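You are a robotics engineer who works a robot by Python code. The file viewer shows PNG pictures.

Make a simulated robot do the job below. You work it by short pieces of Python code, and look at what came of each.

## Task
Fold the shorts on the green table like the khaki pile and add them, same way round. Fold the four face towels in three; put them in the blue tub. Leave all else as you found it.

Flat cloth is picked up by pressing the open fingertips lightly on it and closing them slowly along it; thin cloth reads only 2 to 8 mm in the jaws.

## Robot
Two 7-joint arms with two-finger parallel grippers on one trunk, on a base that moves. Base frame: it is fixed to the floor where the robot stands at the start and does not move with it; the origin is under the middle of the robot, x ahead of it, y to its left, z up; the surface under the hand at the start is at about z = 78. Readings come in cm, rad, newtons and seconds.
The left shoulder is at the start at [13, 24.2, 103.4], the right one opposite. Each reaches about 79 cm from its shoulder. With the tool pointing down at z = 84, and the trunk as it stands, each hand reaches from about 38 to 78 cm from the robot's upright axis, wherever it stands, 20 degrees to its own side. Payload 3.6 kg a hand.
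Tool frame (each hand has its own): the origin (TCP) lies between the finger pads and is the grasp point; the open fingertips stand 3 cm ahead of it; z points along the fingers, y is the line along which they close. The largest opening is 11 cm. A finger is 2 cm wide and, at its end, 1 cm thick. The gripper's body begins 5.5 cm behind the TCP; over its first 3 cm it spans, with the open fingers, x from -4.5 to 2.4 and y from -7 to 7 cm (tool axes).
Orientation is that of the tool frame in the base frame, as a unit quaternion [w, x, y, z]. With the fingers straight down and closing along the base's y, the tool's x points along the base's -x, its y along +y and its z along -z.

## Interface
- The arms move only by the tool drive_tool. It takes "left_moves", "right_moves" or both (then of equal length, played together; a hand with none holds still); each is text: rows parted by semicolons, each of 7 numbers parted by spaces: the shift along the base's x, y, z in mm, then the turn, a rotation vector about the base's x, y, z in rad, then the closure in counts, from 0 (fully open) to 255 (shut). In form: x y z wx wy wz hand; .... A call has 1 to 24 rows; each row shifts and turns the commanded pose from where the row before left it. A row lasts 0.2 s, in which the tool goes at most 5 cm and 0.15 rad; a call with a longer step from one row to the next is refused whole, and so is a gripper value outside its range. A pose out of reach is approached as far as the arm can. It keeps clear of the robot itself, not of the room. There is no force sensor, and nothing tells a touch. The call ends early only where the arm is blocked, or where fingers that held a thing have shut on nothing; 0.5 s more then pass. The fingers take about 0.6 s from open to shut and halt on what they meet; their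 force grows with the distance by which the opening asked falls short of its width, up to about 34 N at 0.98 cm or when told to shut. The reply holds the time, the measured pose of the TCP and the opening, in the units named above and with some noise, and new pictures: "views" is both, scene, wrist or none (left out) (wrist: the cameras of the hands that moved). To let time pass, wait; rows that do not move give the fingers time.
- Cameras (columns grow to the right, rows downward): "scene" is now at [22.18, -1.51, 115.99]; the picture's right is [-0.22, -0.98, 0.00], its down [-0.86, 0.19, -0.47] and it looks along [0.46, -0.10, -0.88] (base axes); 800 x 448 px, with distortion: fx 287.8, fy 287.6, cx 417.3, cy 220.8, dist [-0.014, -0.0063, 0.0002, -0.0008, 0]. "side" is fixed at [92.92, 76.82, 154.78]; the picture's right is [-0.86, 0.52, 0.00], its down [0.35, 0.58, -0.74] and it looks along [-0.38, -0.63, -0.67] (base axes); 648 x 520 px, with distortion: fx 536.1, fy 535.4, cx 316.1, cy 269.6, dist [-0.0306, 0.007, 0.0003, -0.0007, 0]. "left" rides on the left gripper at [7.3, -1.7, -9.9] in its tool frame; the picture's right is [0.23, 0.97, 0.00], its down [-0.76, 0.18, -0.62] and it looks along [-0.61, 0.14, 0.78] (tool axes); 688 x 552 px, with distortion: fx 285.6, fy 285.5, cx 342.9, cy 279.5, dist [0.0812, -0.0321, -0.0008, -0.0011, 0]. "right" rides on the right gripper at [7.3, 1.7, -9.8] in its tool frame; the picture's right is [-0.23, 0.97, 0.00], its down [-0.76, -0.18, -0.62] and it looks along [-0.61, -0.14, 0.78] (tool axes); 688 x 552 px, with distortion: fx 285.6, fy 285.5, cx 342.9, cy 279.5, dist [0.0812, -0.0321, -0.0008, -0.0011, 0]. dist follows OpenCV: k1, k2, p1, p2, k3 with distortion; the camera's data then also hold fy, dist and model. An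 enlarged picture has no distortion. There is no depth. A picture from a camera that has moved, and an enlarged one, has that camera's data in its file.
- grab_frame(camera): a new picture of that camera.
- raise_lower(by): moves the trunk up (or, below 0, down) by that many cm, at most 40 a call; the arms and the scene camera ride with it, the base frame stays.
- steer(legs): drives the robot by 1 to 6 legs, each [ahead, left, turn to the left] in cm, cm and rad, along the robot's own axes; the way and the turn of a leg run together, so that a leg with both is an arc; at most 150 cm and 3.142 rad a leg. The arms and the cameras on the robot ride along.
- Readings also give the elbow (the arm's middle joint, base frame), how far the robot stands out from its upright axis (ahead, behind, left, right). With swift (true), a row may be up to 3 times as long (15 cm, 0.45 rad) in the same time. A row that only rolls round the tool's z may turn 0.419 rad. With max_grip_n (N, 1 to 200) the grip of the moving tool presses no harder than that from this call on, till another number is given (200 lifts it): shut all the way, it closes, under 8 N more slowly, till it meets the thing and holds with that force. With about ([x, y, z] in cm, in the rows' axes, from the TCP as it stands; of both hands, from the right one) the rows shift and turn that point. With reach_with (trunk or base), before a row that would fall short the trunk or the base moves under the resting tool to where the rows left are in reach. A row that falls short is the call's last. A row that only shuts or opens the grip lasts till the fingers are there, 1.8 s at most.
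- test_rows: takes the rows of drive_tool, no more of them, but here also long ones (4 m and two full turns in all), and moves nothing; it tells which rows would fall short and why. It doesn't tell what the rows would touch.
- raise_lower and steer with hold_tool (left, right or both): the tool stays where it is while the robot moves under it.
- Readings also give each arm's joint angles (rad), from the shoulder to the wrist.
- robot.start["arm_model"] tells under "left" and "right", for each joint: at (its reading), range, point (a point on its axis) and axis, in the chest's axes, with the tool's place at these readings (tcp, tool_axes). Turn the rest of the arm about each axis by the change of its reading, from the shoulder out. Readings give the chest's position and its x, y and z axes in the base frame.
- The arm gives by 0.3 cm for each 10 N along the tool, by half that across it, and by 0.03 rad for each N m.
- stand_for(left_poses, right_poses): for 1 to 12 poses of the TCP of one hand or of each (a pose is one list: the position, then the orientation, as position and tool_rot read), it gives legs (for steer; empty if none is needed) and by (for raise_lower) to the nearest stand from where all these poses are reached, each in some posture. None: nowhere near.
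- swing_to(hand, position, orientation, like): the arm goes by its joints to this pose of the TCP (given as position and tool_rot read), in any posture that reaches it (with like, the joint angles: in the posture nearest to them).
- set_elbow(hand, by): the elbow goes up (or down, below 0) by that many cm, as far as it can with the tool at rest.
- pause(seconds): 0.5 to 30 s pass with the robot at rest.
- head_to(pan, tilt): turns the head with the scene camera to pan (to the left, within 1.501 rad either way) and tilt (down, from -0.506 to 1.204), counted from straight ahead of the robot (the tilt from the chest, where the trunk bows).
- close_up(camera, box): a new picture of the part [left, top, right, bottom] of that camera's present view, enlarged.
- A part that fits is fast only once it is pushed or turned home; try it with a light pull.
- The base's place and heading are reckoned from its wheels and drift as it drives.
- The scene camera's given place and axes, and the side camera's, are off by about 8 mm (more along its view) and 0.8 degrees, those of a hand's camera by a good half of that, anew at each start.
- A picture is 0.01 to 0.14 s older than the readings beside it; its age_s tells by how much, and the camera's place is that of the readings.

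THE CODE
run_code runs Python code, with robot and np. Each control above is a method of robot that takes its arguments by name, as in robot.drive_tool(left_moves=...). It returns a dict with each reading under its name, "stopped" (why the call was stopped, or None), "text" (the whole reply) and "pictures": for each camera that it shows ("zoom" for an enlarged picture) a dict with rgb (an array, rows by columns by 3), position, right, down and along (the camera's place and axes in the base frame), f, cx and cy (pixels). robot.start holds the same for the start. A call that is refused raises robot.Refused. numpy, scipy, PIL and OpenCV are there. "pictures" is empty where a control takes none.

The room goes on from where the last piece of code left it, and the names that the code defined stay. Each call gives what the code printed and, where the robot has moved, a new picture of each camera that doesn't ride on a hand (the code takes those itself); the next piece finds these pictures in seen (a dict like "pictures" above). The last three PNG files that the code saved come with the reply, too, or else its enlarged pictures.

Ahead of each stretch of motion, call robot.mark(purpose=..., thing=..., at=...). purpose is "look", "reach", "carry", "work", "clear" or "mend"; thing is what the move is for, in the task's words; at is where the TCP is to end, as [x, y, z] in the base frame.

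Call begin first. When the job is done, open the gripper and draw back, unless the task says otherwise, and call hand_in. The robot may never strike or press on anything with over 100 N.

Request:
begin()

```text
The code runs in /workdir/runs/start0.
time: 0.0
left_position: [40.29, 19.22, 92.29]
left_tool_rot: [0.003, -0.003, 1.0, -0.004]
left_width: 10.99
left_joint angles: [1.922, 0.908, -1.295, 2.347, -2.117, 2.199, -2.445]
left_elbow: [34.41, 47.02, 104.99]
right_position: [44.16, -17.48, 91.97]
right_tool_rot: [0.003, 0.0, 1.0, 0.001]
right_width: 10.99
right_joint angles: [1.946, 0.815, -1.367, 2.196, -2.15, 2.169, -2.498]
right_elbow: [36.39, -44.9, 105.4]
trunk travel left (down, up): [-15.3, 61.0]
robot x, y, heading: [-0.34, 0.28, 0.002]
stands out: [50.0, 27.0, 54.0, 52.0]
chest position: [11.2, 0.0, 103.98]
chest axes: [[0.951, 0.0, -0.3092], [0.0, 1.0, 0.0], [0.3092, 0.0, 0.951]]
head pan, tilt: [-0.22, 1.077]
at 0 s; pictures: scene, side
```

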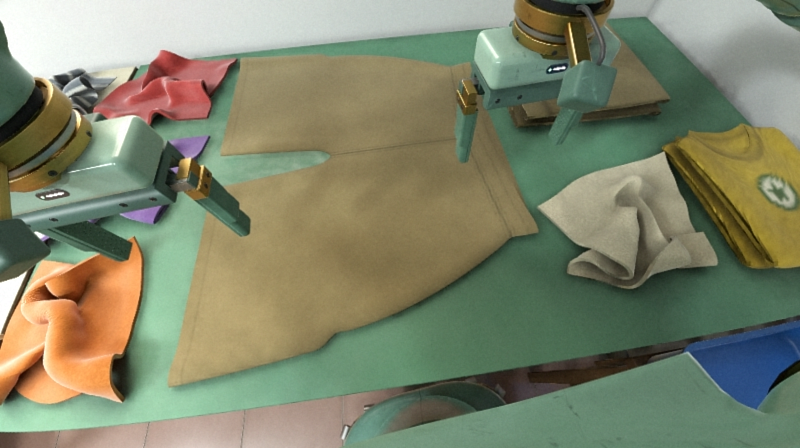

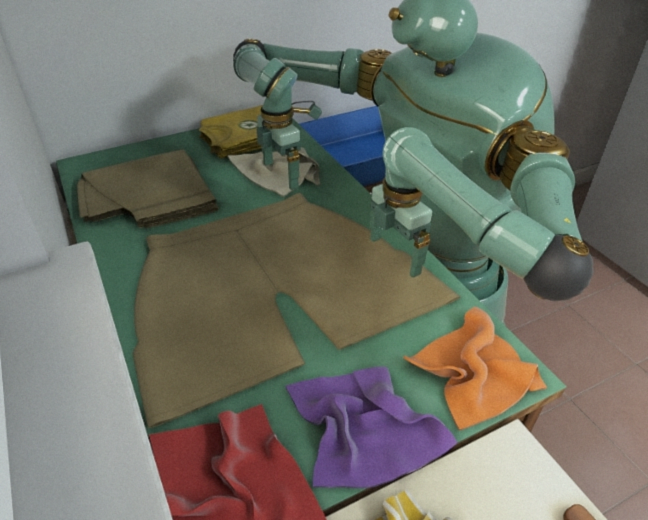

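```python
import numpy as np, cv2
from PIL import Image
print(robot.start.keys())
for k,v in robot.start.items():
    if k not in ('pictures','text'): print(k, v)
for c,p in robot.start['pictures'].items():
    print(c, {k:(v if k!='rgb' else v.shape) for k,v in p.items()})
r=robot.close_up(camera='side', box=[60,130,240,250])
Image.fromarray(r['pictures']['zoom']['rgb']).save('a.png')
print({k:(v if k!='rgb' else v.shape) for k,v in r['pictures']['zoom'].items()})
r=robot.close_up(camera='scene', box=[470,10,720,150])
Image.fromarray(r['pictures']['zoom']['rgb']).save('b.png')
r=robot.grab_frame(camera='right')
Image.fromarray(r['pictures']['right']['rgb']).save('c.png')
```

```text
dict_keys(['stopped', 'text', 'time', 'left_position', 'left_tool_rot', 'left_width', 'left_joint angles', 'left_elbow', 'right_position', 'right_tool_rot', 'right_width', 'right_joint angles', 'right_elbow', 'trunk travel left (down, up)', 'robot x, y, heading', 'stands out', 'chest position', 'chest axes', 'head pan, tilt', 'pictures', 'arm_model'])
stopped None
time 0.0
left_position [40.29, 19.22, 92.29]
left_tool_rot [0.003, -0.003, 1.0, -0.004]
left_width 10.99
left_joint angles [1.922, 0.908, -1.295, 2.347, -2.117, 2.199, -2.445]
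left_elbow [34.41, 47.02, 104.99]
right_position [44.16, -17.48, 91.97]
right_tool_rot [0.003, 0.0, 1.0, 0.001]
right_width 10.99
right_joint angles [1.946, 0.815, -1.367, 2.196, -2.15, 2.169, -2.498]
right_elbow [36.39, -44.9, 105.4]
trunk travel left (down, up) [-15.3, 61.0]
robot x, y, heading [-0.34, 0.28, 0.002]
stands out [50.0, 27.0, 54.0, 52.0]
chest position [11.2, 0.0, 103.98]
chest axes [[0.951, 0.0, -0.3092], [0.0, 1.0, 0.0], [0.3092, 0.0, 0.951]]
head pan, tilt [-0.22, 1.077]
arm_model {'left': {'at': [1.92073, 0.90705, -1.29469, 2.34799, -2.11778, 2.19824, -2.44451], 'range': [[-1.15192, 2.96706], [-0.40143, 2.56563], [-2.56563, 2.56563], [0.03491, 2.51327], [-2.86234, 2.86234], [-2.86234, 2.86234], [-3.00197, 3.00197]], 'point': [[1.92, 17.37, 0.01], [1.92, 24.17, 0.01], [7.34, 31.54, 1.99], [21.78, 47.02, 8.12], [24.57, 38.46, 11.64], [25.25, 19.37, 15.95], [26.98, 19.32, 10.72]], 'axis': [[0.0, -1.0, 0.0], [-0.3435, 0.0, 0.9391], [-0.5786, -0.7877, -0.2117], [0.5322, -0.168, -0.8298], [-0.0349, 0.9749, -0.2198], [0.3684, 0.6712, 0.6432], [-0.3141, 0.0078, 0.9494]], 'slides': [False, False, False, False, False, False, False], 'tcp': [31.22, 19.22, -2.09], 'tool_axes': [[-0.9494, -0.0062, -0.314], [-0.0034, 1.0, -0.0093], [0.3141, -0.0078, -0.9494]]}, 'right': {'at': [1.94622, 0.81472, -1.36607, 2.19562, -2.15112, 2.16944, -2.49826], 'range': [[-1.15192, 2.96706], [-0.40143, 2.56563], [-2.56563, 2.56563], [0.03491, 2.51327], [-2.86234, 2.86234], [-2.86234, 2.86234], [-3.00197, 3.00197]], 'point': [[1.92, -17.37, 0.01], [1.92, -24.17, 0.01], [7.9, -30.98, 2.37], [23.55, -44.91, 9.19], [27.01, -36.54, 12.56], [29.04, -17.54, 16.84], [30.77, -17.53, 11.61]], 'axis': [[0.0, -1.0, 0.0], [0.3673, 0.0, -0.9301], [0.6381, -0.7276, 0.252], [-0.4972, -0.1395, 0.8563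], [0.1035, 0.9704, 0.2182], [-0.336, 0.6944, -0.6364], [0.3143, 0.0024, -0.9493]], 'slides': [False, False, False, False, False, False, False], 'tcp': [35.01, -17.5, -1.2], 'tool_axes': [[-0.9493, 0.0007, -0.3143], [0.0, 1.0, 0.0025], [0.3143, 0.0024, -0.9493]]}}
scene {'position': array([ 22.18,  -1.51, 115.99]), 'right': array([-2.175e-01, -9.761e-01,  2.000e-04]), 'down': array([-0.8596,  0.1915, -0.4737]), 'along': array([ 0.4623, -0.1032, -0.8807]), 'f': 287.8, 'cx': 417.3, 'cy': 220.8, 'fy': 287.6, 'dist': array([-0.014 , -0.0063,  0.0002, -0.0008,  0.    ]), 'model': 'radial', 'age_s': 0.033, 'rgb': (448, 800, 3)}
right {'position': array([ 36.89, -15.85, 101.75]), 'right': array([0.2284, 0.9736, 0.0024]), 'down': array([ 0.7583, -0.1795,  0.6267]), 'along': array([ 0.6106, -0.1413, -0.7793]), 'f': 285.6, 'cx': 342.9, 'cy': 279.5, 'fy': 285.5, 'dist': array([ 0.0812, -0.0321, -0.0008, -0.0011,  0.    ]), 'model': 'radial', 'age_s': 0.044, 'rgb': (552, 688, 3)}
left {'position': array([ 32.82,  17.55, 102.23]), 'right': array([-0.2327,  0.9725, -0.0097]), 'down': array([0.7577, 0.1874, 0.6251]), 'along': array([ 0.6097,  0.138 , -0.7806]), 'f': 285.6, 'cx': 342.9, 'cy': 279.5, 'fy': 285.5, 'dist': array([ 0.0812, -0.0321, -0.0008, -0.0011,  0.    ]), 'model': 'radial', 'age_s': 0.035, 'rgb': (552, 688, 3)}
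side {'position': array([ 92.92,  76.82, 154.78]), 'right': array([-0.8563,  0.5164,  0.    ]), 'down': array([ 0.3473,  0.5759, -0.7401]), 'along': array([-0.3822, -0.6338, -0.6725]), 'f': 536.1, 'cx': 316.1, 'cy': 269.6, 'fy': 535.4, 'dist': array([-0.0306,  0.007 ,  0.0003, -0.0007,  0.    ]), 'model': 'radial', 'age_s': 0.085, 'rgb': (520, 648, 3)}
{'position': array([ 92.92,  76.82, 154.78]), 'right': array([-0.8563,  0.5164,  0.    ]), 'down': array([ 0.3473,  0.5759, -0.7401]), 'along': array([-0.3822, -0.6338, -0.6725]), 'f': 1909.5, 'cx': 919.1, 'cy': 545.6, 'age_s': 0.085, 'rgb': (520, 648, 3)}
at 0 s; pictures: a.png, b.png, c.png
```

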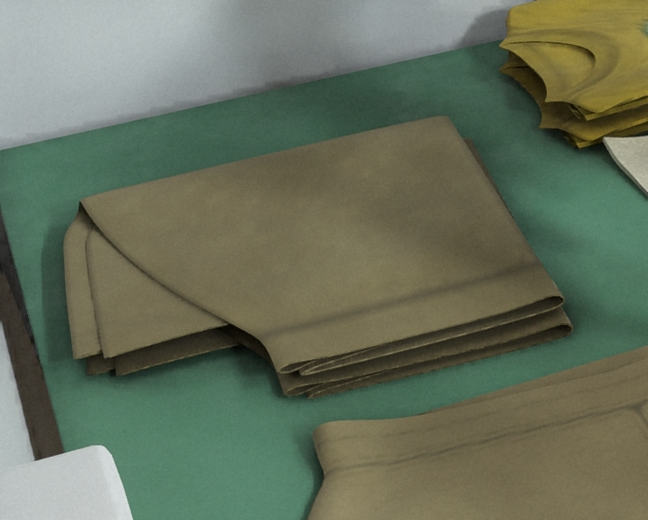

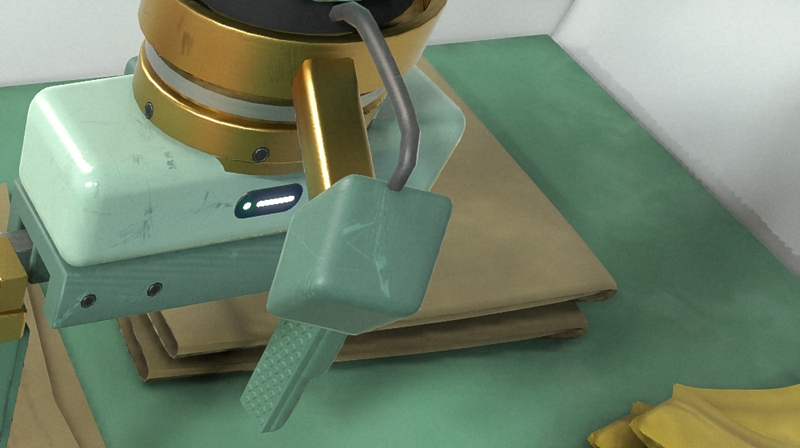

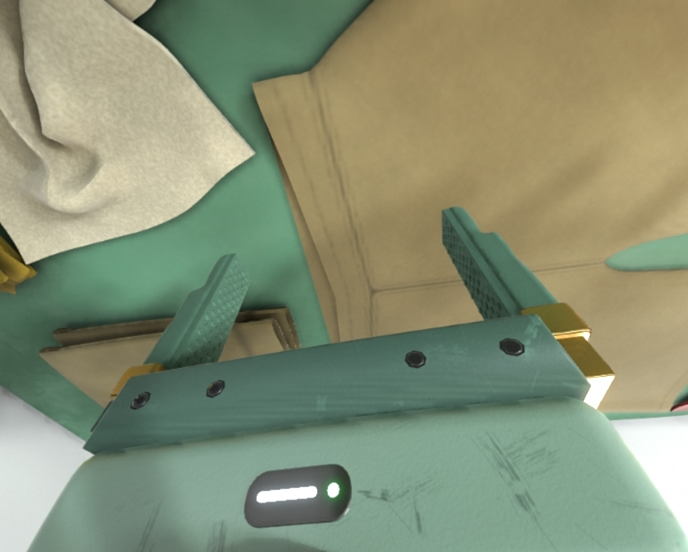

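```python
def cam_R(p): return np.stack([p['right'],p['down'],p['along']])
def proj(p,P):
    P=np.asarray(P,float); sh=P.shape[:-1]
    Q=(P.reshape(-1,3)-p['position'])@cam_R(p).T
    x=Q[:,0]/Q[:,2]; y=Q[:,1]/Q[:,2]
    if 'dist' in p and p['dist'] is not None:
        k1,k2,p1,p2,k3=p['dist']; r2=x*x+y*y
        r2c=np.minimum(r2,3.0)
        d=1+k1*r2c+k2*r2c**2+k3*r2c**3
        x,y=x*d+2*p1*x*y+p2*(r2+2*x*x), y*d+p1*(r2+2*y*y)+2*p2*x*y
    u=p['f']*x+p['cx']; v=p.get('fy',p['f'])*y+p['cy']
    u[Q[:,2]<=0]=-1e4
    return np.stack([u,v],-1).reshape(sh+(2,))
def ray(p,u,v):
    K=np.array([[p['f'],0,p['cx']],[0,p.get('fy',p['f']),p['cy']],[0,0,1.]])
    d=np.array(p['dist'],float) if p.get('dist') is not None else np.zeros(5)
    xy=cv2.undistortPointsIter(np.array([[[u,v]]],float),K,d,None,None,(3,100,1e-9))[0,0]
    r=cam_R(p).T@np.array([xy[0],xy[1],1.]); return r/np.linalg.norm(r)
def bp(p,u,v,z):
    r=ray(p,u,v); return p['position']+r*(z-p['position'][2])/r[2]
def tri(*obs):
    A=np.zeros((3,3));b=np.zeros(3)
    for p,u,v in obs:
        r=ray(p,u,v); M=np.eye(3)-np.outer(r,r); A+=M; b+=M@p['position']
    X=np.linalg.solve(A,b)
    return X,[np.linalg.norm(np.cross(X-p['position'],ray(p,u,v))) for p,u,v in obs]
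def ortho(p,xr=(15,100),yr=(-70,70),z=78,s=8,grid=10,name=None):
    xs=np.arange(xr[1],xr[0],-1/s); ys=np.arange(yr[1],yr[0],-1/s)
    Y,X=np.meshgrid(ys,xs); P=np.stack([X,Y,np.full_like(X,z)],-1)
    uv=proj(p,P).astype(np.float32)
    im=cv2.remap(np.ascontiguousarray(p['rgb']),uv[...,0],uv[...,1],cv2.INTER_CUBIC)
    if grid:
        ov=im.copy()
        for x in range(int(np.ceil(xr[0]/grid))*grid,int(xr[1])+1,grid):
            r=int(round((xr[1]-x)*s)); cv2.line(ov,(0,r),(im.shape[1],r),(255,255,255),1); cv2.putText(im,str(x),(2,r-2),0,0.45,(255,255,0),1);cv2.putText(ov,str(x),(2,r-2),0,0.45,(255,255,0),1)
        for y in range(int(np.ceil(yr[0]/grid))*grid,int(yr[1])+1,grid):
            c=int(round((yr[1]-y)*s)); cv2.line(ov,(c,0),(c,im.shape[0]),(255,255,255),1); cv2.putText(im,str(y),(c+2,12),0,0.45,(255,255,0),1);cv2.putText(ov,str(y),(c+2,12),0,0.45,(255,255,0),1)
        im=cv2.addWeighted(im,0.72,ov,0.28,0)
    if name: Image.fromarray(im).save(name)
    return im
S0=robot.start['pictures']
ortho(S0['scene'],name='a.png'); ortho(S0['side'],name='b.png')
Image.fromarray(S0['left']['rgb']).save('c.png')
for a,b in [((168,386),(459,297)),((538,232),(302,194)),((330,156),(279,293)),((220,154),(304,364)),((240,59),(149,427)),((648,17),(54,162)),((137,236),(405,358))]:
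    print(tri((S0['scene'],*a),(S0['side'],*b)))
```

```text
(array([27.75856039, 26.59659973, 77.80850486]), [np.float64(0.8519438242104412), np.float64(0.8519438242104416)])
(array([ 36.79088214, -23.46110658,  76.7839662 ]), [np.float64(0.13876566827212847), np.float64(0.13876566827213352)])
(array([58.84423442,  5.91508706, 76.94922346]), [np.float64(0.22942213734766162), np.float64(0.22942213734766478)])
(array([63.54226598, 24.71416946, 77.25893255]), [np.float64(0.45313914877264555), np.float64(0.4531391487726288)])
(array([91.59736431, 23.21362698, 77.4820258 ]), [np.float64(0.6183244884270809), np.float64(0.6183244884270663)])
(array([ 88.19306587, -77.05657205,  76.09783333]), [np.float64(1.1961876075195323), np.float64(1.1961876075195208)])
(array([48.1595361 , 33.89050649, 79.06030934]), [np.float64(0.33353836792846714), np.float64(0.33353836792845987)])
at 0 s; pictures: a.png, b.png, c.png
```

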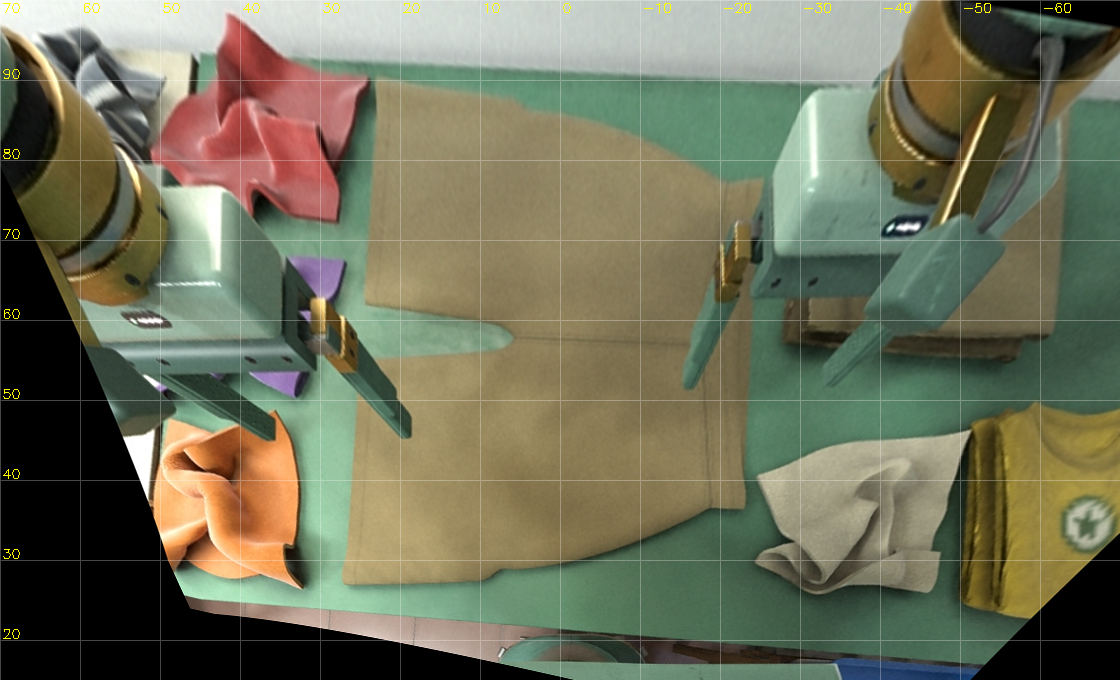

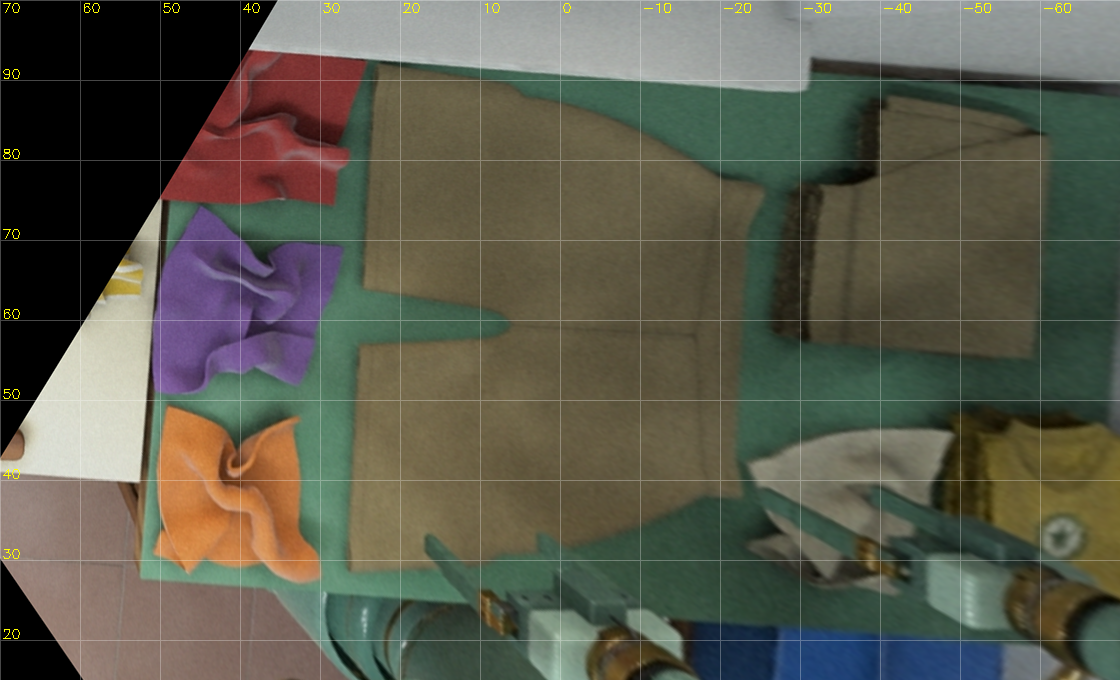

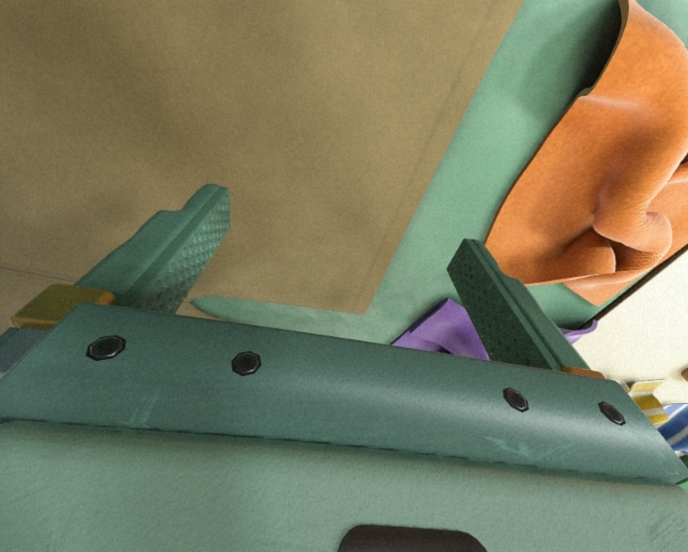

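```python
def zoom(cam,box,name=None):
    r=robot.close_up(camera=cam, box=list(box)); p=r['pictures']['zoom']
    if name: Image.fromarray(p['rgb']).save(name)
    return p
def bright(name,g=0.6,scale=1):
    im=np.array(Image.open(name)).astype(float)/255
    im=(im**g*255).astype(np.uint8)
    if scale!=1: im=cv2.resize(im,None,fx=scale,fy=scale,interpolation=cv2.INTER_CUBIC)
    Image.fromarray(im).save(name)
z1=zoom('side',[70,160,160,232],'a.png'); bright('a.png',0.6,1.5)
z2=zoom('side',[135,165,225,237],'b.png'); bright('b.png',0.6,1.5)
z3=zoom('side',[280,85,420,197],'c.png'); bright('c.png',0.7,1.5)
```

```text
at 0 s; pictures: a.png, b.png, c.png
```

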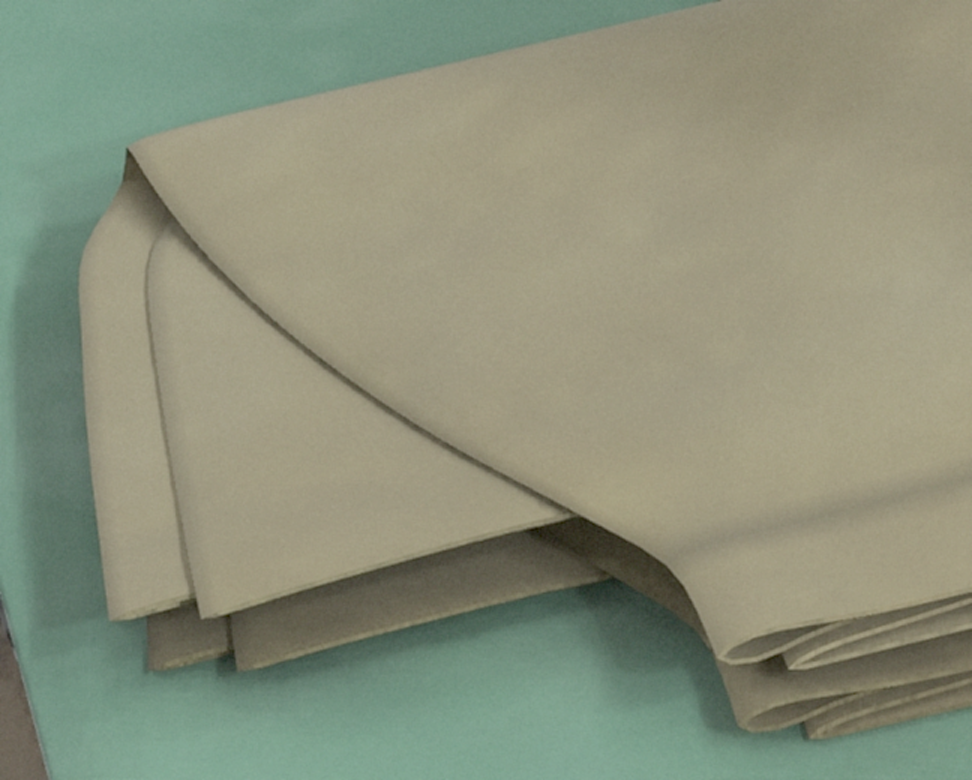

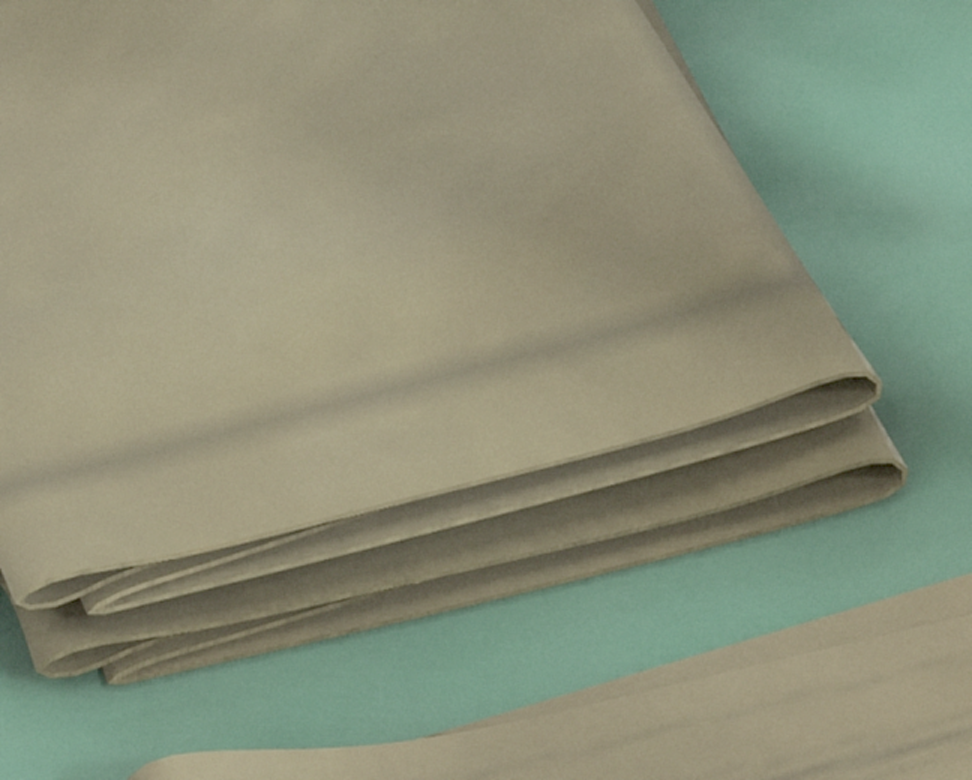

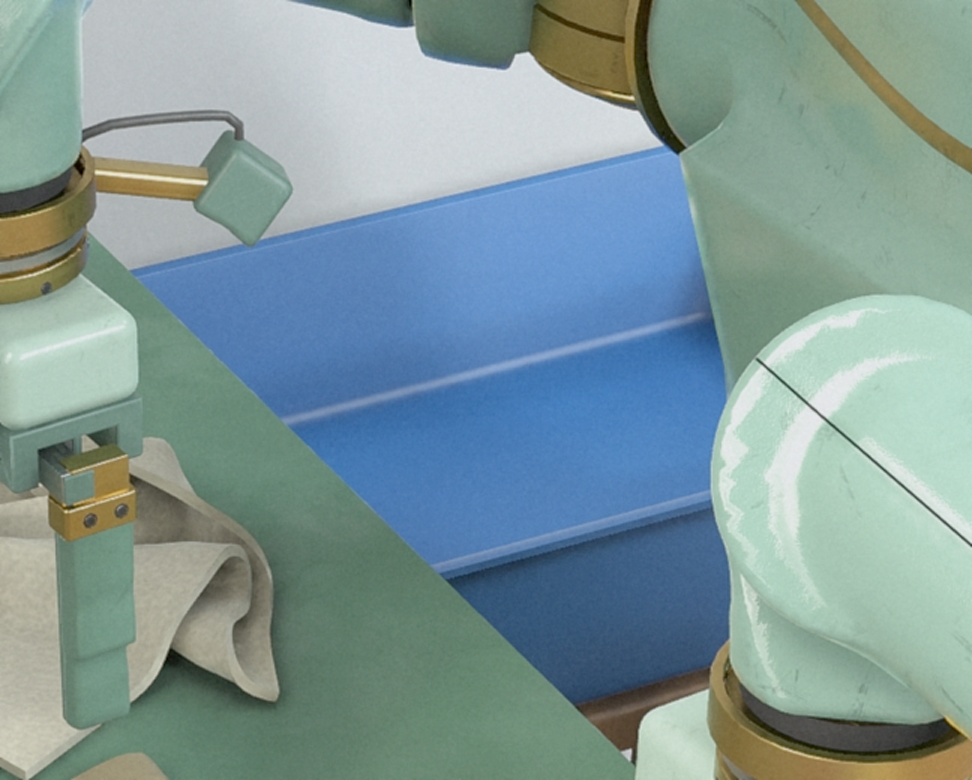

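```python
robot.mark(purpose="look", thing="blue tub", at=[44.2,-17.5,92.0])
r=robot.head_to(pan=-1.35, tilt=1.0)
print(r['text'])
H1=r['pictures']['scene']
print({k:v for k,v in H1.items() if k!='rgb'})
```

```text
time: 1.8
left_position: [40.29, 19.22, 92.29]
left_tool_rot: [0.003, -0.003, 1.0, -0.004]
left_width: 10.99
left_joint angles: [1.922, 0.908, -1.295, 2.347, -2.117, 2.199, -2.445]
left_elbow: [34.41, 47.02, 104.99]
right_position: [44.16, -17.48, 91.97]
right_tool_rot: [0.003, 0.0, 1.0, 0.001]
right_width: 10.99
right_joint angles: [1.946, 0.815, -1.367, 2.196, -2.15, 2.169, -2.498]
right_elbow: [36.39, -44.9, 105.4]
trunk travel left (down, up): [-15.3, 61.0]
robot x, y, heading: [-0.34, 0.28, 0.002]
stands out: [50.0, 27.0, 54.0, 52.0]
chest position: [11.2, 0.0, 103.98]
chest axes: [[0.951, 0.0, -0.3092], [0.0, 1.0, 0.0], [0.3092, 0.0, 0.951]]
head pan, tilt: [-1.351, 1.0]
{'position': array([ 17.03,  -7.35, 116.55]), 'right': array([-9.758e-01, -2.189e-01,  6.000e-04]), 'down': array([-0.1845,  0.8209, -0.5405]), 'along': array([ 0.1178, -0.5275, -0.8413]), 'f': 287.8, 'cx': 417.3, 'cy': 220.8, 'fy': 287.6, 'dist': array([-0.014 , -0.0063,  0.0002, -0.0008,  0.    ]), 'model': 'radial', 'age_s': 0.019}
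at 2 s; pictures: scene, side
```

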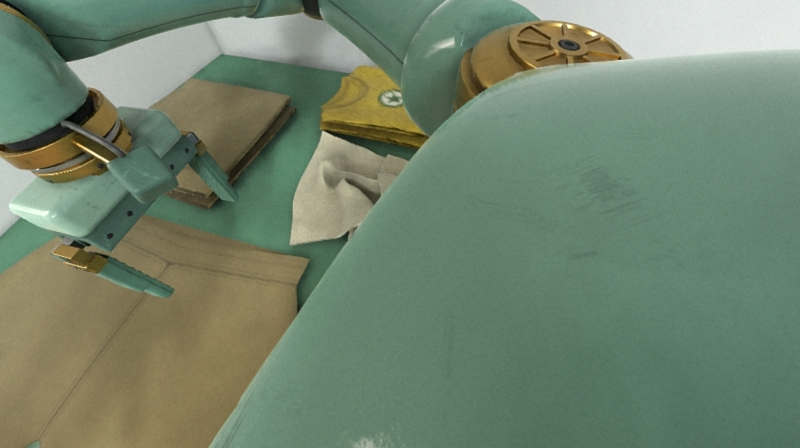

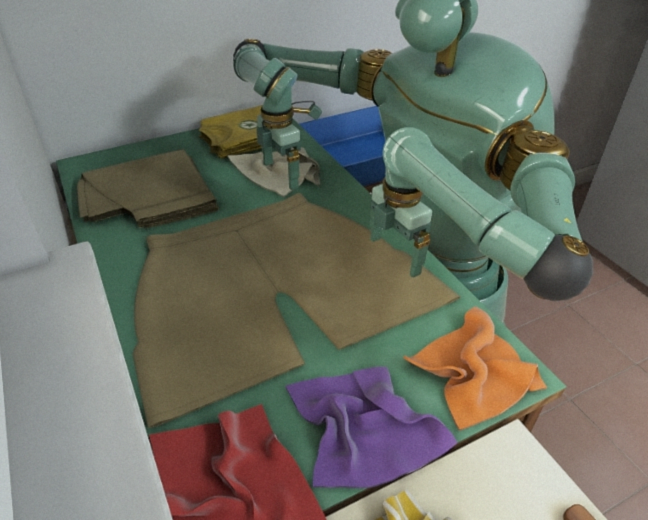

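```python
def crop(p,box,k=4,name='a.png',g=1.0):
    l,t,r_,b=box
    im=cv2.resize(p['rgb'][t:b,l:r_],None,fx=k,fy=k,interpolation=cv2.INTER_CUBIC)
    im=((im/255.)**g*255).astype(np.uint8)
    Image.fromarray(im).save(name)
crop(S0['scene'],(480,300,800,448),4,'a.png',0.7)
zb=zoom('side',[420,230,600,374],'b.png'); bright('b.png',0.7,1.5)
zc=zoom('scene',[130,50,330,220],'c.png'); bright('c.png',0.8,1.3)
# hand-camera triangulation
print(tri((S0['right'],252,83),(S0['scene'],538,232),(S0['side'],302,194),(H1,308,258)))
print(tri((S0['right'],605,263),(S0['left'],190,301),(S0['scene'],330,156),(S0['side'],279,293)))
print(tri((S0['right'],605,263),(S0['left'],190,301)))
print(tri((S0['right'],255,153),(S0['scene'],537,207),(H1,290,245)))
print(tri((S0['left'],367,313),(S0['side'],338,348)))
```

```text
(array([ 37.15424877, -22.55583885,  77.26785363]), [np.float64(0.5144560031450147), np.float64(0.86783376717824), np.float64(0.05497394577195402), np.float64(0.6042659814159795)])
(array([59.16532826,  5.80208481, 77.43408629]), [np.float64(0.6164456733742573), np.float64(0.41436515447093986), np.float64(0.7694014437495535), np.float64(0.24171185500170747)])
(array([59.4436537 ,  5.51646569, 77.77792339]), [np.float64(0.14610701992110559), np.float64(0.14610701992109054)])
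(array([ 41.44330183, -24.45392238,  76.57695861]), [np.float64(0.5456446815944466), np.float64(0.9269622972646108), np.float64(0.7747594779357359)])
(array([56.60868511, 25.42652444, 77.93637136]), [np.float64(0.6112610221664156), np.float64(0.6112610221663978)])
at 2 s; pictures: a.png, b.png, c.png
```

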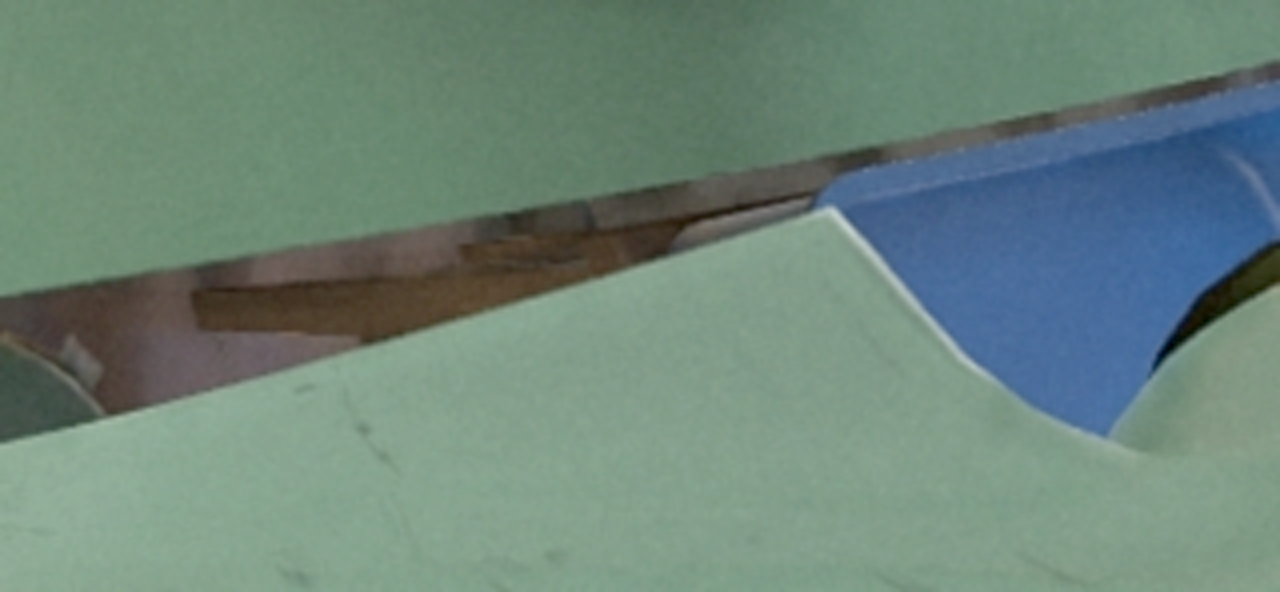

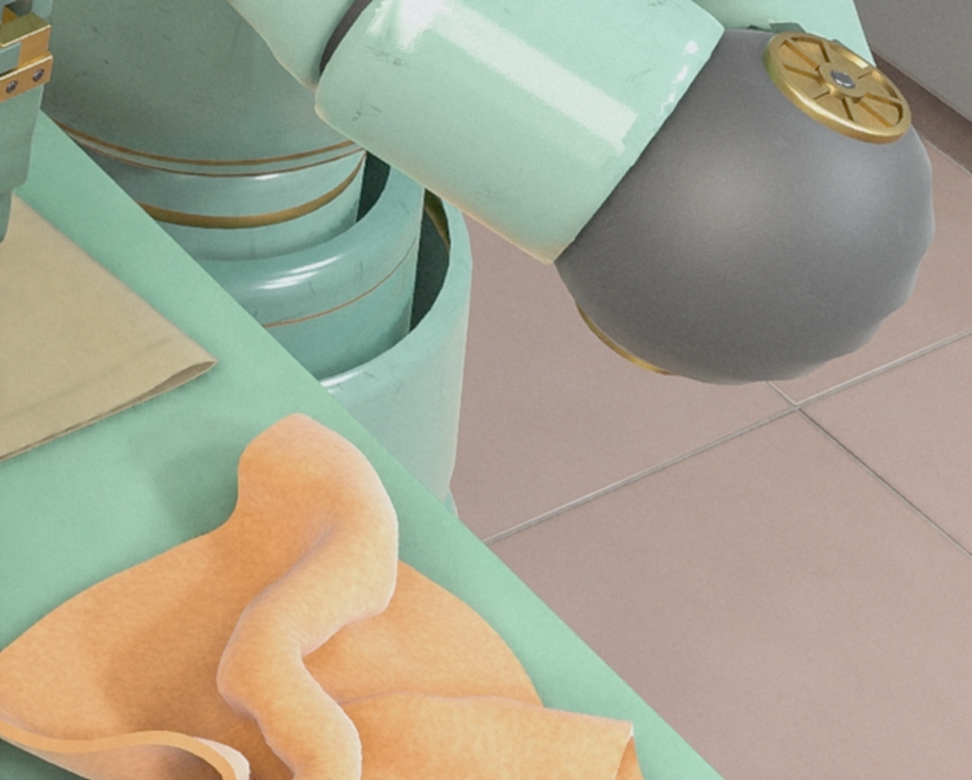

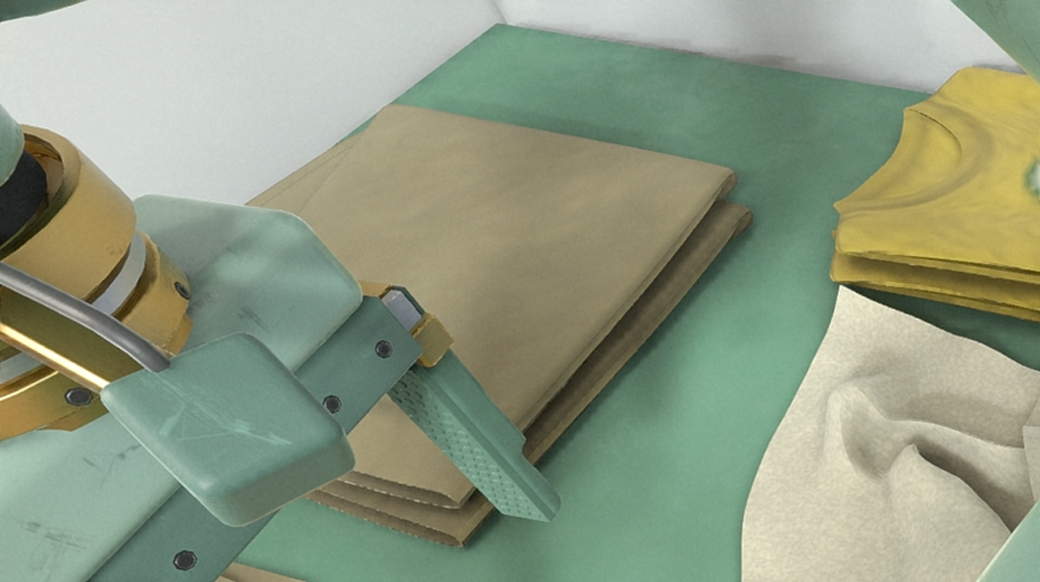

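```python
def line_plane(p,a,b):
    n=np.cross(ray(p,*a),ray(p,*b)); n/=np.linalg.norm(n); return n,p['position']
def hit(p,u,v,pl):
    n,o=pl; r=ray(p,u,v); return p['position']+r*((o-p['position'])@n)/(r@n)
pl=line_plane(z3,(442/1.5,578/1.5),(708/1.5,498/1.5))
C=hit(S0['scene'],684,348,pl); print('tub corner',C)
zr=C[2]
for uv in [(442,578),(708,498),(135,270),(672,150)]: print(bp(z3,uv[0]/1.5,uv[1]/1.5,zr))
print(bp(S0['scene'],800,321,zr))
for zf in (55,58,60,63,66): print(zf,bp(z3,285/1.5,422/1.5,zf),bp(z3,700/1.5,317/1.5,zf), bp(z3,582/1.5,705/1.5,zf))
print('stool foot',bp(S0['scene'],529,372,0),bp(S0['scene'],529,383,0))
print('column',bp(S0['scene'],425,380,30),bp(S0['scene'],425,380,50),bp(S0['scene'],425,380,60))
# pile
print(tri((zc,738/1.3,174/1.3),(S0['side'],184.3,150.2),(S0['scene'],470+617/3.2,10+288/3.2)))
print(tri((zc,385/1.3,104/1.3),(z1,128/1.5,147/1.5)))
print(tri((zc,463/1.3,502/1.3),(z2,878/1.5,382/1.5)))
print(tri((zc,463/1.3,542/1.3),(z2,905/1.5,474/1.5)))
def Rq(q):
    from scipy.spatial.transform import Rotation as Ro
    return Ro.from_quat([q[1],q[2],q[3],q[0]])
from scipy.spatial.transform import Rotation as Ro, Slerp
def qR(R):
    q=R.as_quat(); return [float(q[3]),float(q[0]),float(q[1]),float(q[2])]
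DOWN=Ro.from_quat([0,1,0,0])
def ori(yaw=0,lean=0,leandir=0):
    # yaw deg about z from the start pose; fingers lean by 'lean' deg toward azimuth leandir
    a=np.radians(leandir); ax=np.array([np.sin(a),-np.cos(a),0])
    return Ro.from_rotvec(ax*np.radians(lean))*Ro.from_euler('z',yaw,degrees=True)*DOWN
print(ori(0,30,0).as_matrix())
for P,o in [([88,22,82],ori(0,0)),([88,22,82],ori(0,30)),([88,22,82],ori(-90,30)),([88,22,82],ori(90,30)),([30,24,80.5],ori(0)),([30,24,80.5],ori(90)),([30,24,80.5],ori(-90))]:
    print(P, robot.stand_for(left_poses=[P+qR(o)])['text'])
```

```text
tub corner [ 15.67009207 -47.35752278  62.83736359]
[  7.73980369 -47.06337802  62.83736359]
[ -7.24039522 -46.50774284  62.83736359]
[  4.81337981 -81.11209582  62.83736359]
[-27.92132411 -78.0069985   62.83736359]
[ 13.88183406 -72.81931141  62.83736359]
55 [ -0.96219224 -75.24219924  55.        ] [-27.15436642 -73.24756054  55.        ] [  1.02686872 -44.43440025  55.        ]
58 [  1.86048341 -70.67027503  58.        ] [-23.54419304 -68.73560743  58.        ] [  3.78974098 -40.78874781  58.        ]
60 [  3.74226718 -67.62232555  60.        ] [-21.13741079 -65.72763868  60.        ] [  5.63165582 -38.35831284  60.        ]
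63 [  6.56494283 -63.05040134  63.        ] [-17.52723742 -61.21568557  63.        ] [  8.39452807 -34.7126604   63.        ]
66 [  9.38761849 -58.47847713  66.        ] [-13.91706405 -56.70373246  66.        ] [ 11.15740033 -31.06700796  66.        ]
stool foot [ 14.16592527 -40.85921762   0.        ] [ 10.90425853 -39.5092833    0.        ]
column [20.55244501 -3.25241509 30.        ] [20.93099019 -2.84715515 50.        ] [21.12026277 -2.64452519 60.        ]
(array([ 55.83726208, -56.00615664,  79.4499495 ]), [np.float64(0.5614555681951464), np.float64(0.28380881379890394), np.float64(0.8233794640463706)])
(array([ 83.27518853, -58.15554501,  79.09725342]), [np.float64(0.28898232730629475), np.float64(0.28898232730632806)])
(array([ 57.58202258, -28.7042274 ,  78.72658597]), [np.float64(0.4204641399618706), np.float64(0.4204641399618566)])
(array([ 57.74052966, -27.30104161,  77.10165462]), [np.float64(0.40316789329699065), np.float64(0.403167893296971)])
[[-0.8660254  0.         0.5      ]
 [ 0.         1.         0.       ]
 [-0.5        0.        -0.8660254]]
[88, 22, 82] legs: [[7.5, 22.5, 0.0], [0.0, 0.0, -1.047]]
by: 10.0
[88, 22, 82] legs: [[7.5, 22.5, 0.0], [0.0, 0.0, -1.047]]
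by: 10.0
[88, 22, 82] legs: [[7.5, 22.5, 0.0], [0.0, 0.0, -1.047]]
by: 10.0
[88, 22, 82] legs: [[7.5, 22.5, 0.0], [0.0, 0.0, -1.047]]
by: 10.0
[30, 24, 80.5] legs: []
by: 10.0
[30, 24, 80.5] legs: []
by: 10.0
[30, 24, 80.5] legs: []
by: 10.0
at 2 s; pictures: scene, side
```

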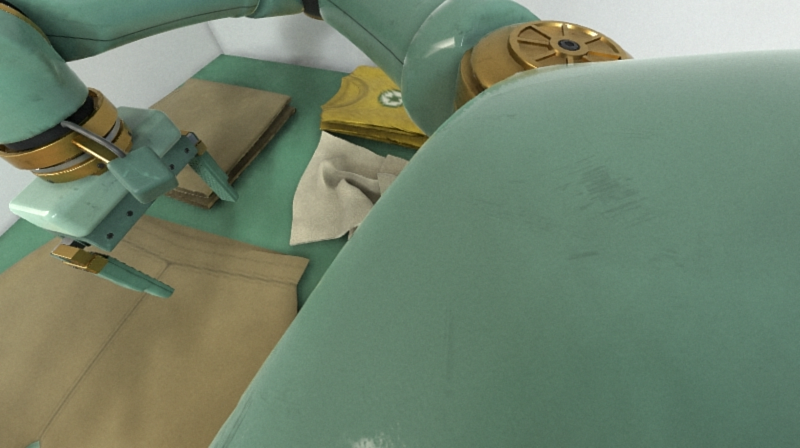

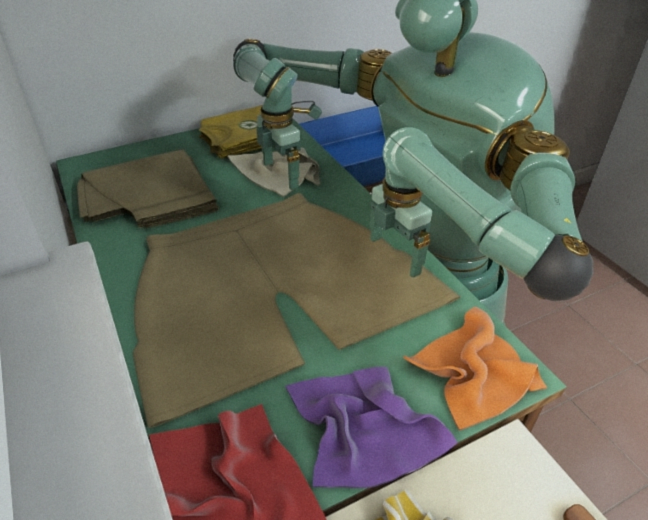

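```python
from scipy.optimize import least_squares
AM=robot.start['arm_model']
ST=dict(r)   # last state
def upd(r):
    global ST
    ST=dict(r); return r
def fk(hand,q):
    m=AM[hand]; R=np.eye(3); t=np.zeros(3); pts=[]
    for i in range(7):
        a=np.array(m['axis'][i]); a=a/np.linalg.norm(a); p=np.array(m['point'][i])
        pts.append(R@p+t)
        Ri=Ro.from_rotvec(a*(q[i]-m['at'][i])).as_matrix()
        t=R@(p-Ri@p)+t; R=R@Ri
    return R@np.array(m['tcp'])+t, R@np.array(m['tool_axes']).T, pts
def chest(st=None):
    st=st or ST
    return np.array(st['chest position']), np.array(st['chest axes']).T
def chest_at(x,y,hd,dz=0,fx=11.54,z=103.98,bow=0.3144):
    Rz=Ro.from_euler('z',hd,degrees=True)
    return np.array([x,y,0])+Rz.apply([fx,-0.28,z+dz]), (Rz*Ro.from_euler('y',bow)).as_matrix()
def ik(hand,P,R,ch=None,q0=None,w=0.02):
    c,Rc=ch or chest(); q0=np.array(q0 if q0 is not None else ST[hand+'_joint angles'])
    Pl=Rc.T@(np.array(P)-c); Rl=Rc.T@R.as_matrix(); rg=np.array(AM[hand]['range'])
    def f(q):
        p,Rt,_=fk(hand,q)
        return np.r_[p-Pl, 20*Ro.from_matrix(Rt@Rl.T).as_rotvec(), w*(q-q0)]
    s=least_squares(f,np.clip(q0,rg[:,0]+.031,rg[:,1]-.031),bounds=(rg[:,0]+.03,rg[:,1]-.03))
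    e=f(s.x); return s.x, np.linalg.norm(e[:6])
c,Rc=chest(); p,Rt,pts=fk('left',ST['left_joint angles']); print(c+Rc@p,[np.round(c+Rc@x,1) for x in pts])
def cur(h): return np.array(ST[h+'_position']), Rq(ST[h+'_tool_rot'])
def testpose(h,P,R):
    p,R0=cur(h); d=(np.array(P)-p)*10; w=(R*R0.inv()).as_rotvec()
    row=' '.join('%.3f'%x for x in list(d)+list(w))+' 0'
    return robot.test_rows(**{h+'_moves':row})['text']
for P,o in [([30,24,80.5],ori(0)),([30,24,80.5],ori(90)),([30,24,80.5],ori(-90)),([30,24,80.5],ori(-45)),([86,22,82],ori(0,60)),([80,22,82],ori(-90,45)),([80,22,82],ori(90,45))]:
    q,e=ik('left',P,o); print(P,np.round(q,2),round(e,2),testpose('left',P,o))
for P,o in [([38,-20,80.5],ori(0)),([38,-20,80.5],ori(90)),([38,-20,80.5],ori(-90)),([75,-21,82],ori(90,30)),([75,-21,82],ori(-90,30))]:
    q,e=ik('right',P,o); print(P,np.round(q,2),round(e,2),testpose('right',P,o))
```

```text
[40.2600642  19.25657438 92.37208424] [array([ 13. ,  17.4, 103.4]), array([ 13. ,  24.2, 103.4]), array([ 18.8,  31.5, 103.6]), array([ 34.4,  47. , 105. ]), array([ 38.2,  38.5, 107.5]), array([ 40.2,  19.4, 111.4]), array([ 40.2,  19.4, 105.9])]
[30, 24, 80.5] [ 0.92  0.96 -0.71  2.48 -2.83  2.68 -2.96] 5.54 left hand would fall short: row 1 (row 1: joint 4 at its end (1 is at the shoulder); short by 10.8 cm and 0.0 rad; the last pose is in reach with the trunk moved by 10.0 cm; with reach_with the robot looks for a place from which the rows are in reach)
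[30, 24, 80.5] [ 0.92  0.96 -0.71  2.48 -2.83  2.68 -1.39] 5.53 left hand would fall short: row 1 (row 1: joint 4 at its end (1 is at the shoulder); short by 10.8 cm and 1.03 rad; the last pose is in reach with the trunk moved by 10.0 cm; with reach_with the robot looks for a place from which the rows are in reach)
[30, 24, 80.5] [ 2.46  0.34 -2.54  2.48 -1.9   1.   -2.97] 9.02 left hand would fall short: row 1 (row 1: joint 4 at its end (1 is at the shoulder); short by 10.8 cm and 1.03 rad; the last pose is in reach with the trunk moved by 10.0 cm; with reach_with the robot looks for a place from which the rows are in reach)
[30, 24, 80.5] [ 2.47  0.94 -2.46  2.48 -1.83  1.31 -2.97] 5.55 left hand would fall short: row 1 (row 1: joint 4 at its end (1 is at the shoulder); short by 10.8 cm and 0.524 rad; the last pose is in reach with the trunk moved by 10.0 cm; with reach_with the robot looks for a place from which the rows are in reach)
[86, 22, 82] [ 1.6   0.33 -1.37  0.77 -2.74  0.67 -2.44] 0.0 every row is in reach
[80, 22, 82] [ 2.16  0.34 -2.54  1.25 -2.51  0.46 -2.97] 3.17 left hand would fall short: row 1 (row 1: joint 3, 7 at its end (1 is at the shoulder); short by 15.0 cm and 0.628 rad; another posture of the arm reaches the last pose; with reach_with the robot looks for a place from which the rows are in reach)
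[80, 22, 82] [ 1.48  0.43 -1.05  1.1  -2.83  1.22 -1.26] 0.0 every row is in reach
[38, -20, 80.5] [ 1.65  0.98 -1.49  2.46 -2.37  1.96 -2.3 ] 0.0 every row is in reach
[38, -20, 80.5] [ 2.56  0.4  -2.54  2.48 -2.    0.92 -2.97] 4.33 right hand would fall short: row 1 (row 1: joint 7 at its end (1 is at the shoulder); short by 5.3 cm and 0.646 rad; another posture of the arm reaches the last pose; with reach_with the robot looks for a place from which the rows are in reach)
[38, -20, 80.5] [ 1.33  0.93 -1.13  2.46 -2.62  2.27 -0.96] 0.0 every row is in reach
[75, -21, 82] [ 2.26  0.4  -2.54  1.51 -2.44  0.55 -2.97] 6.43 right hand would fall short: row 1 (row 1: joint 3, 7 at its end (1 is at the shoulder); short by 17.9 cm and 0.908 rad; another posture of the arm reaches the last pose; with reach_with the robot looks for a place from which the rows are in reach)
[75, -21, 82] [ 1.56  0.47 -1.14  1.2  -2.71  1.54 -1.36] 0.0 every row is in reach
at 2 s; pictures: scene, side
```

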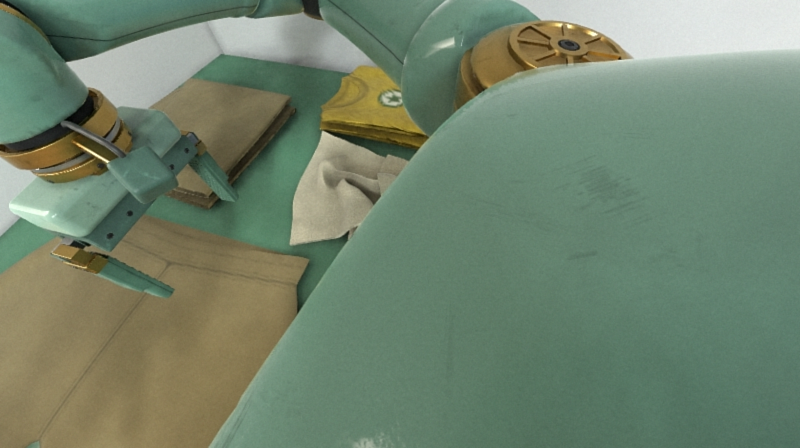

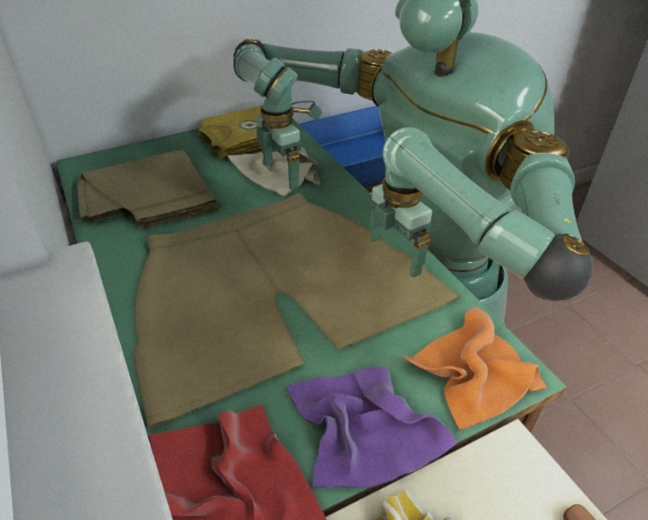

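```python
robot.mark(purpose="reach", thing="shorts", at=[31,24,80.5])
r=upd(robot.head_to(pan=0.0, tilt=1.1))
H2=r['pictures']['scene']
r=upd(robot.raise_lower(by=10, hold_tool='both'))
print(r['text'])
H3=robot.grab_frame(camera='scene')['pictures']['scene']
print({k:v for k,v in H3.items() if k!='rgb'})
def axdist(p,u,v):
    d=ray(p,u,v); o=p['position']; a=np.array([-0.34,0.28]); n=np.array([-d[1],d[0]])/np.hypot(d[0],d[1])
    t=((a-o[:2])@d[:2])/(d[:2]@d[:2]); return (a-o[:2])@n, o[2]+t*d[2]
print(axdist(zb,470/1.5,300/1.5),axdist(zb,415/1.5,270/1.5),axdist(zb,362/1.5,190/1.5))
Image.fromarray(H2['rgb']).save('a.png')
```

```text
time: 5.9
left_position: [40.28, 19.22, 92.18]
left_tool_rot: [0.002, -0.003, 1.0, -0.001]
left_width: 10.99
left_joint angles: [1.606, 0.888, -1.48, 2.229, -2.313, 1.957, -2.44]
left_elbow: [30.6, 46.59, 110.5]
right_position: [44.17, -17.44, 91.92]
right_tool_rot: [0.002, 0.001, 1.0, 0.002]
right_width: 10.99
right_joint angles: [1.635, 0.785, -1.51, 2.063, -2.293, 1.929, -2.492]
right_elbow: [32.79, -44.21, 110.81]
trunk travel left (down, up): [-25.3, 51.0]
robot x, y, heading: [-0.34, 0.28, 0.002]
stands out: [50.0, 27.0, 53.0, 51.0]
chest position: [6.98, 0.0, 114.04]
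chest axes: [[0.9812, 0.0, -0.1928], [0.0, 1.0, 0.0], [0.1928, 0.0, 0.9812]]
head pan, tilt: [0.0, 1.1]
{'position': array([ 16.8 ,  -0.  , 126.34]), 'right': array([-1.e-04, -1.e+00,  0.e+00]), 'down': array([-8.915e-01,  1.000e-04, -4.530e-01]), 'along': array([ 4.530e-01, -1.000e-04, -8.915e-01]), 'f': 287.8, 'cx': 417.3, 'cy': 220.8, 'fy': 287.6, 'dist': array([-0.014 , -0.0063,  0.0002, -0.0008,  0.    ]), 'model': 'radial', 'age_s': 0.02}
(np.float64(14.624742385671302), np.float64(51.426889951728896)) (np.float64(11.57442606790523), np.float64(52.04427297390819)) (np.float64(7.8998172993573), np.float64(56.084333970520035))
at 6 s; pictures: scene, side, a.png
```

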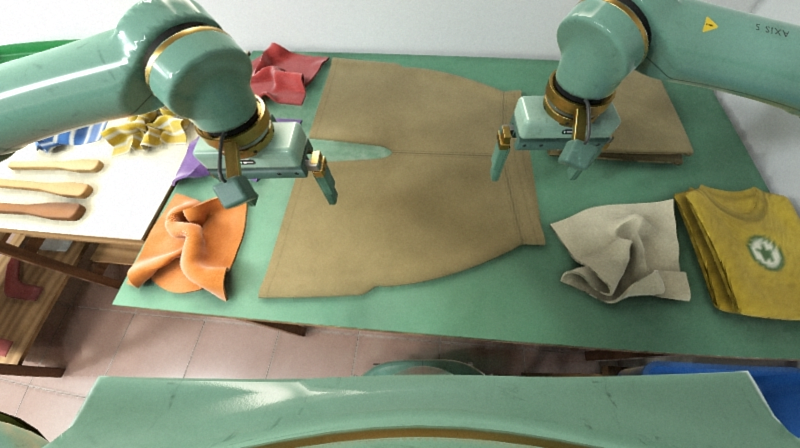

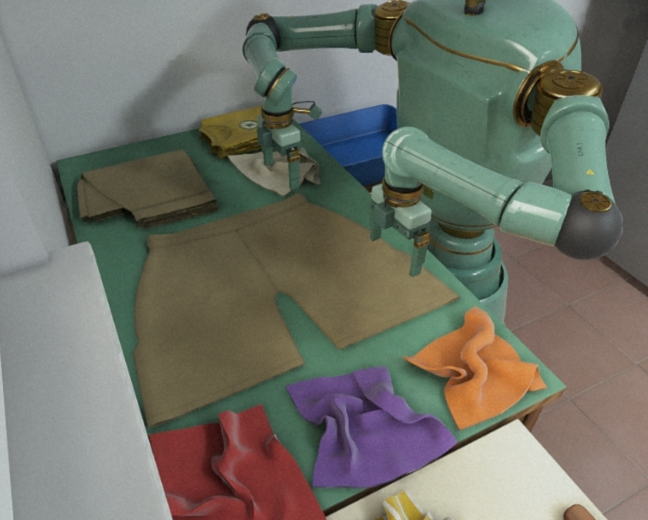

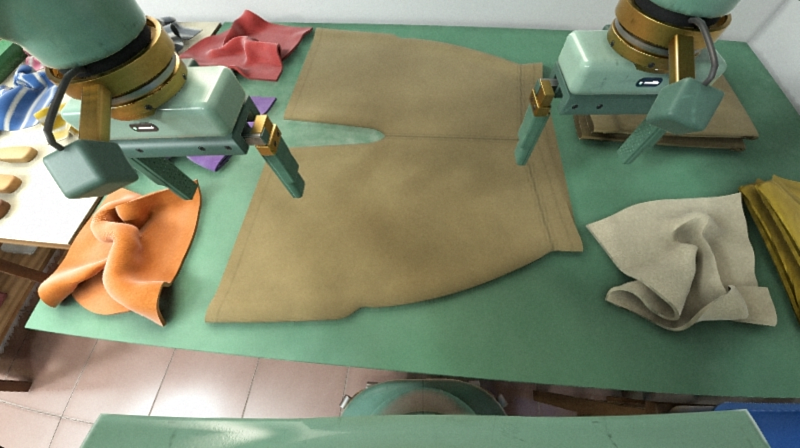

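```python
zA=zoom('side',[360,200,470,288],'a.png'); bright('a.png',0.7,1.5)
zB=zoom('side',[235,125,335,205],'b.png'); bright('b.png',0.7,1.5)
zC=zoom('side',[120,280,360,440],'c.png'); bright('c.png',0.7,1.5)
print(zC['rgb'].shape)
```

```text
(520, 648, 3)
at 6 s; pictures: a.png, b.png, c.png
```

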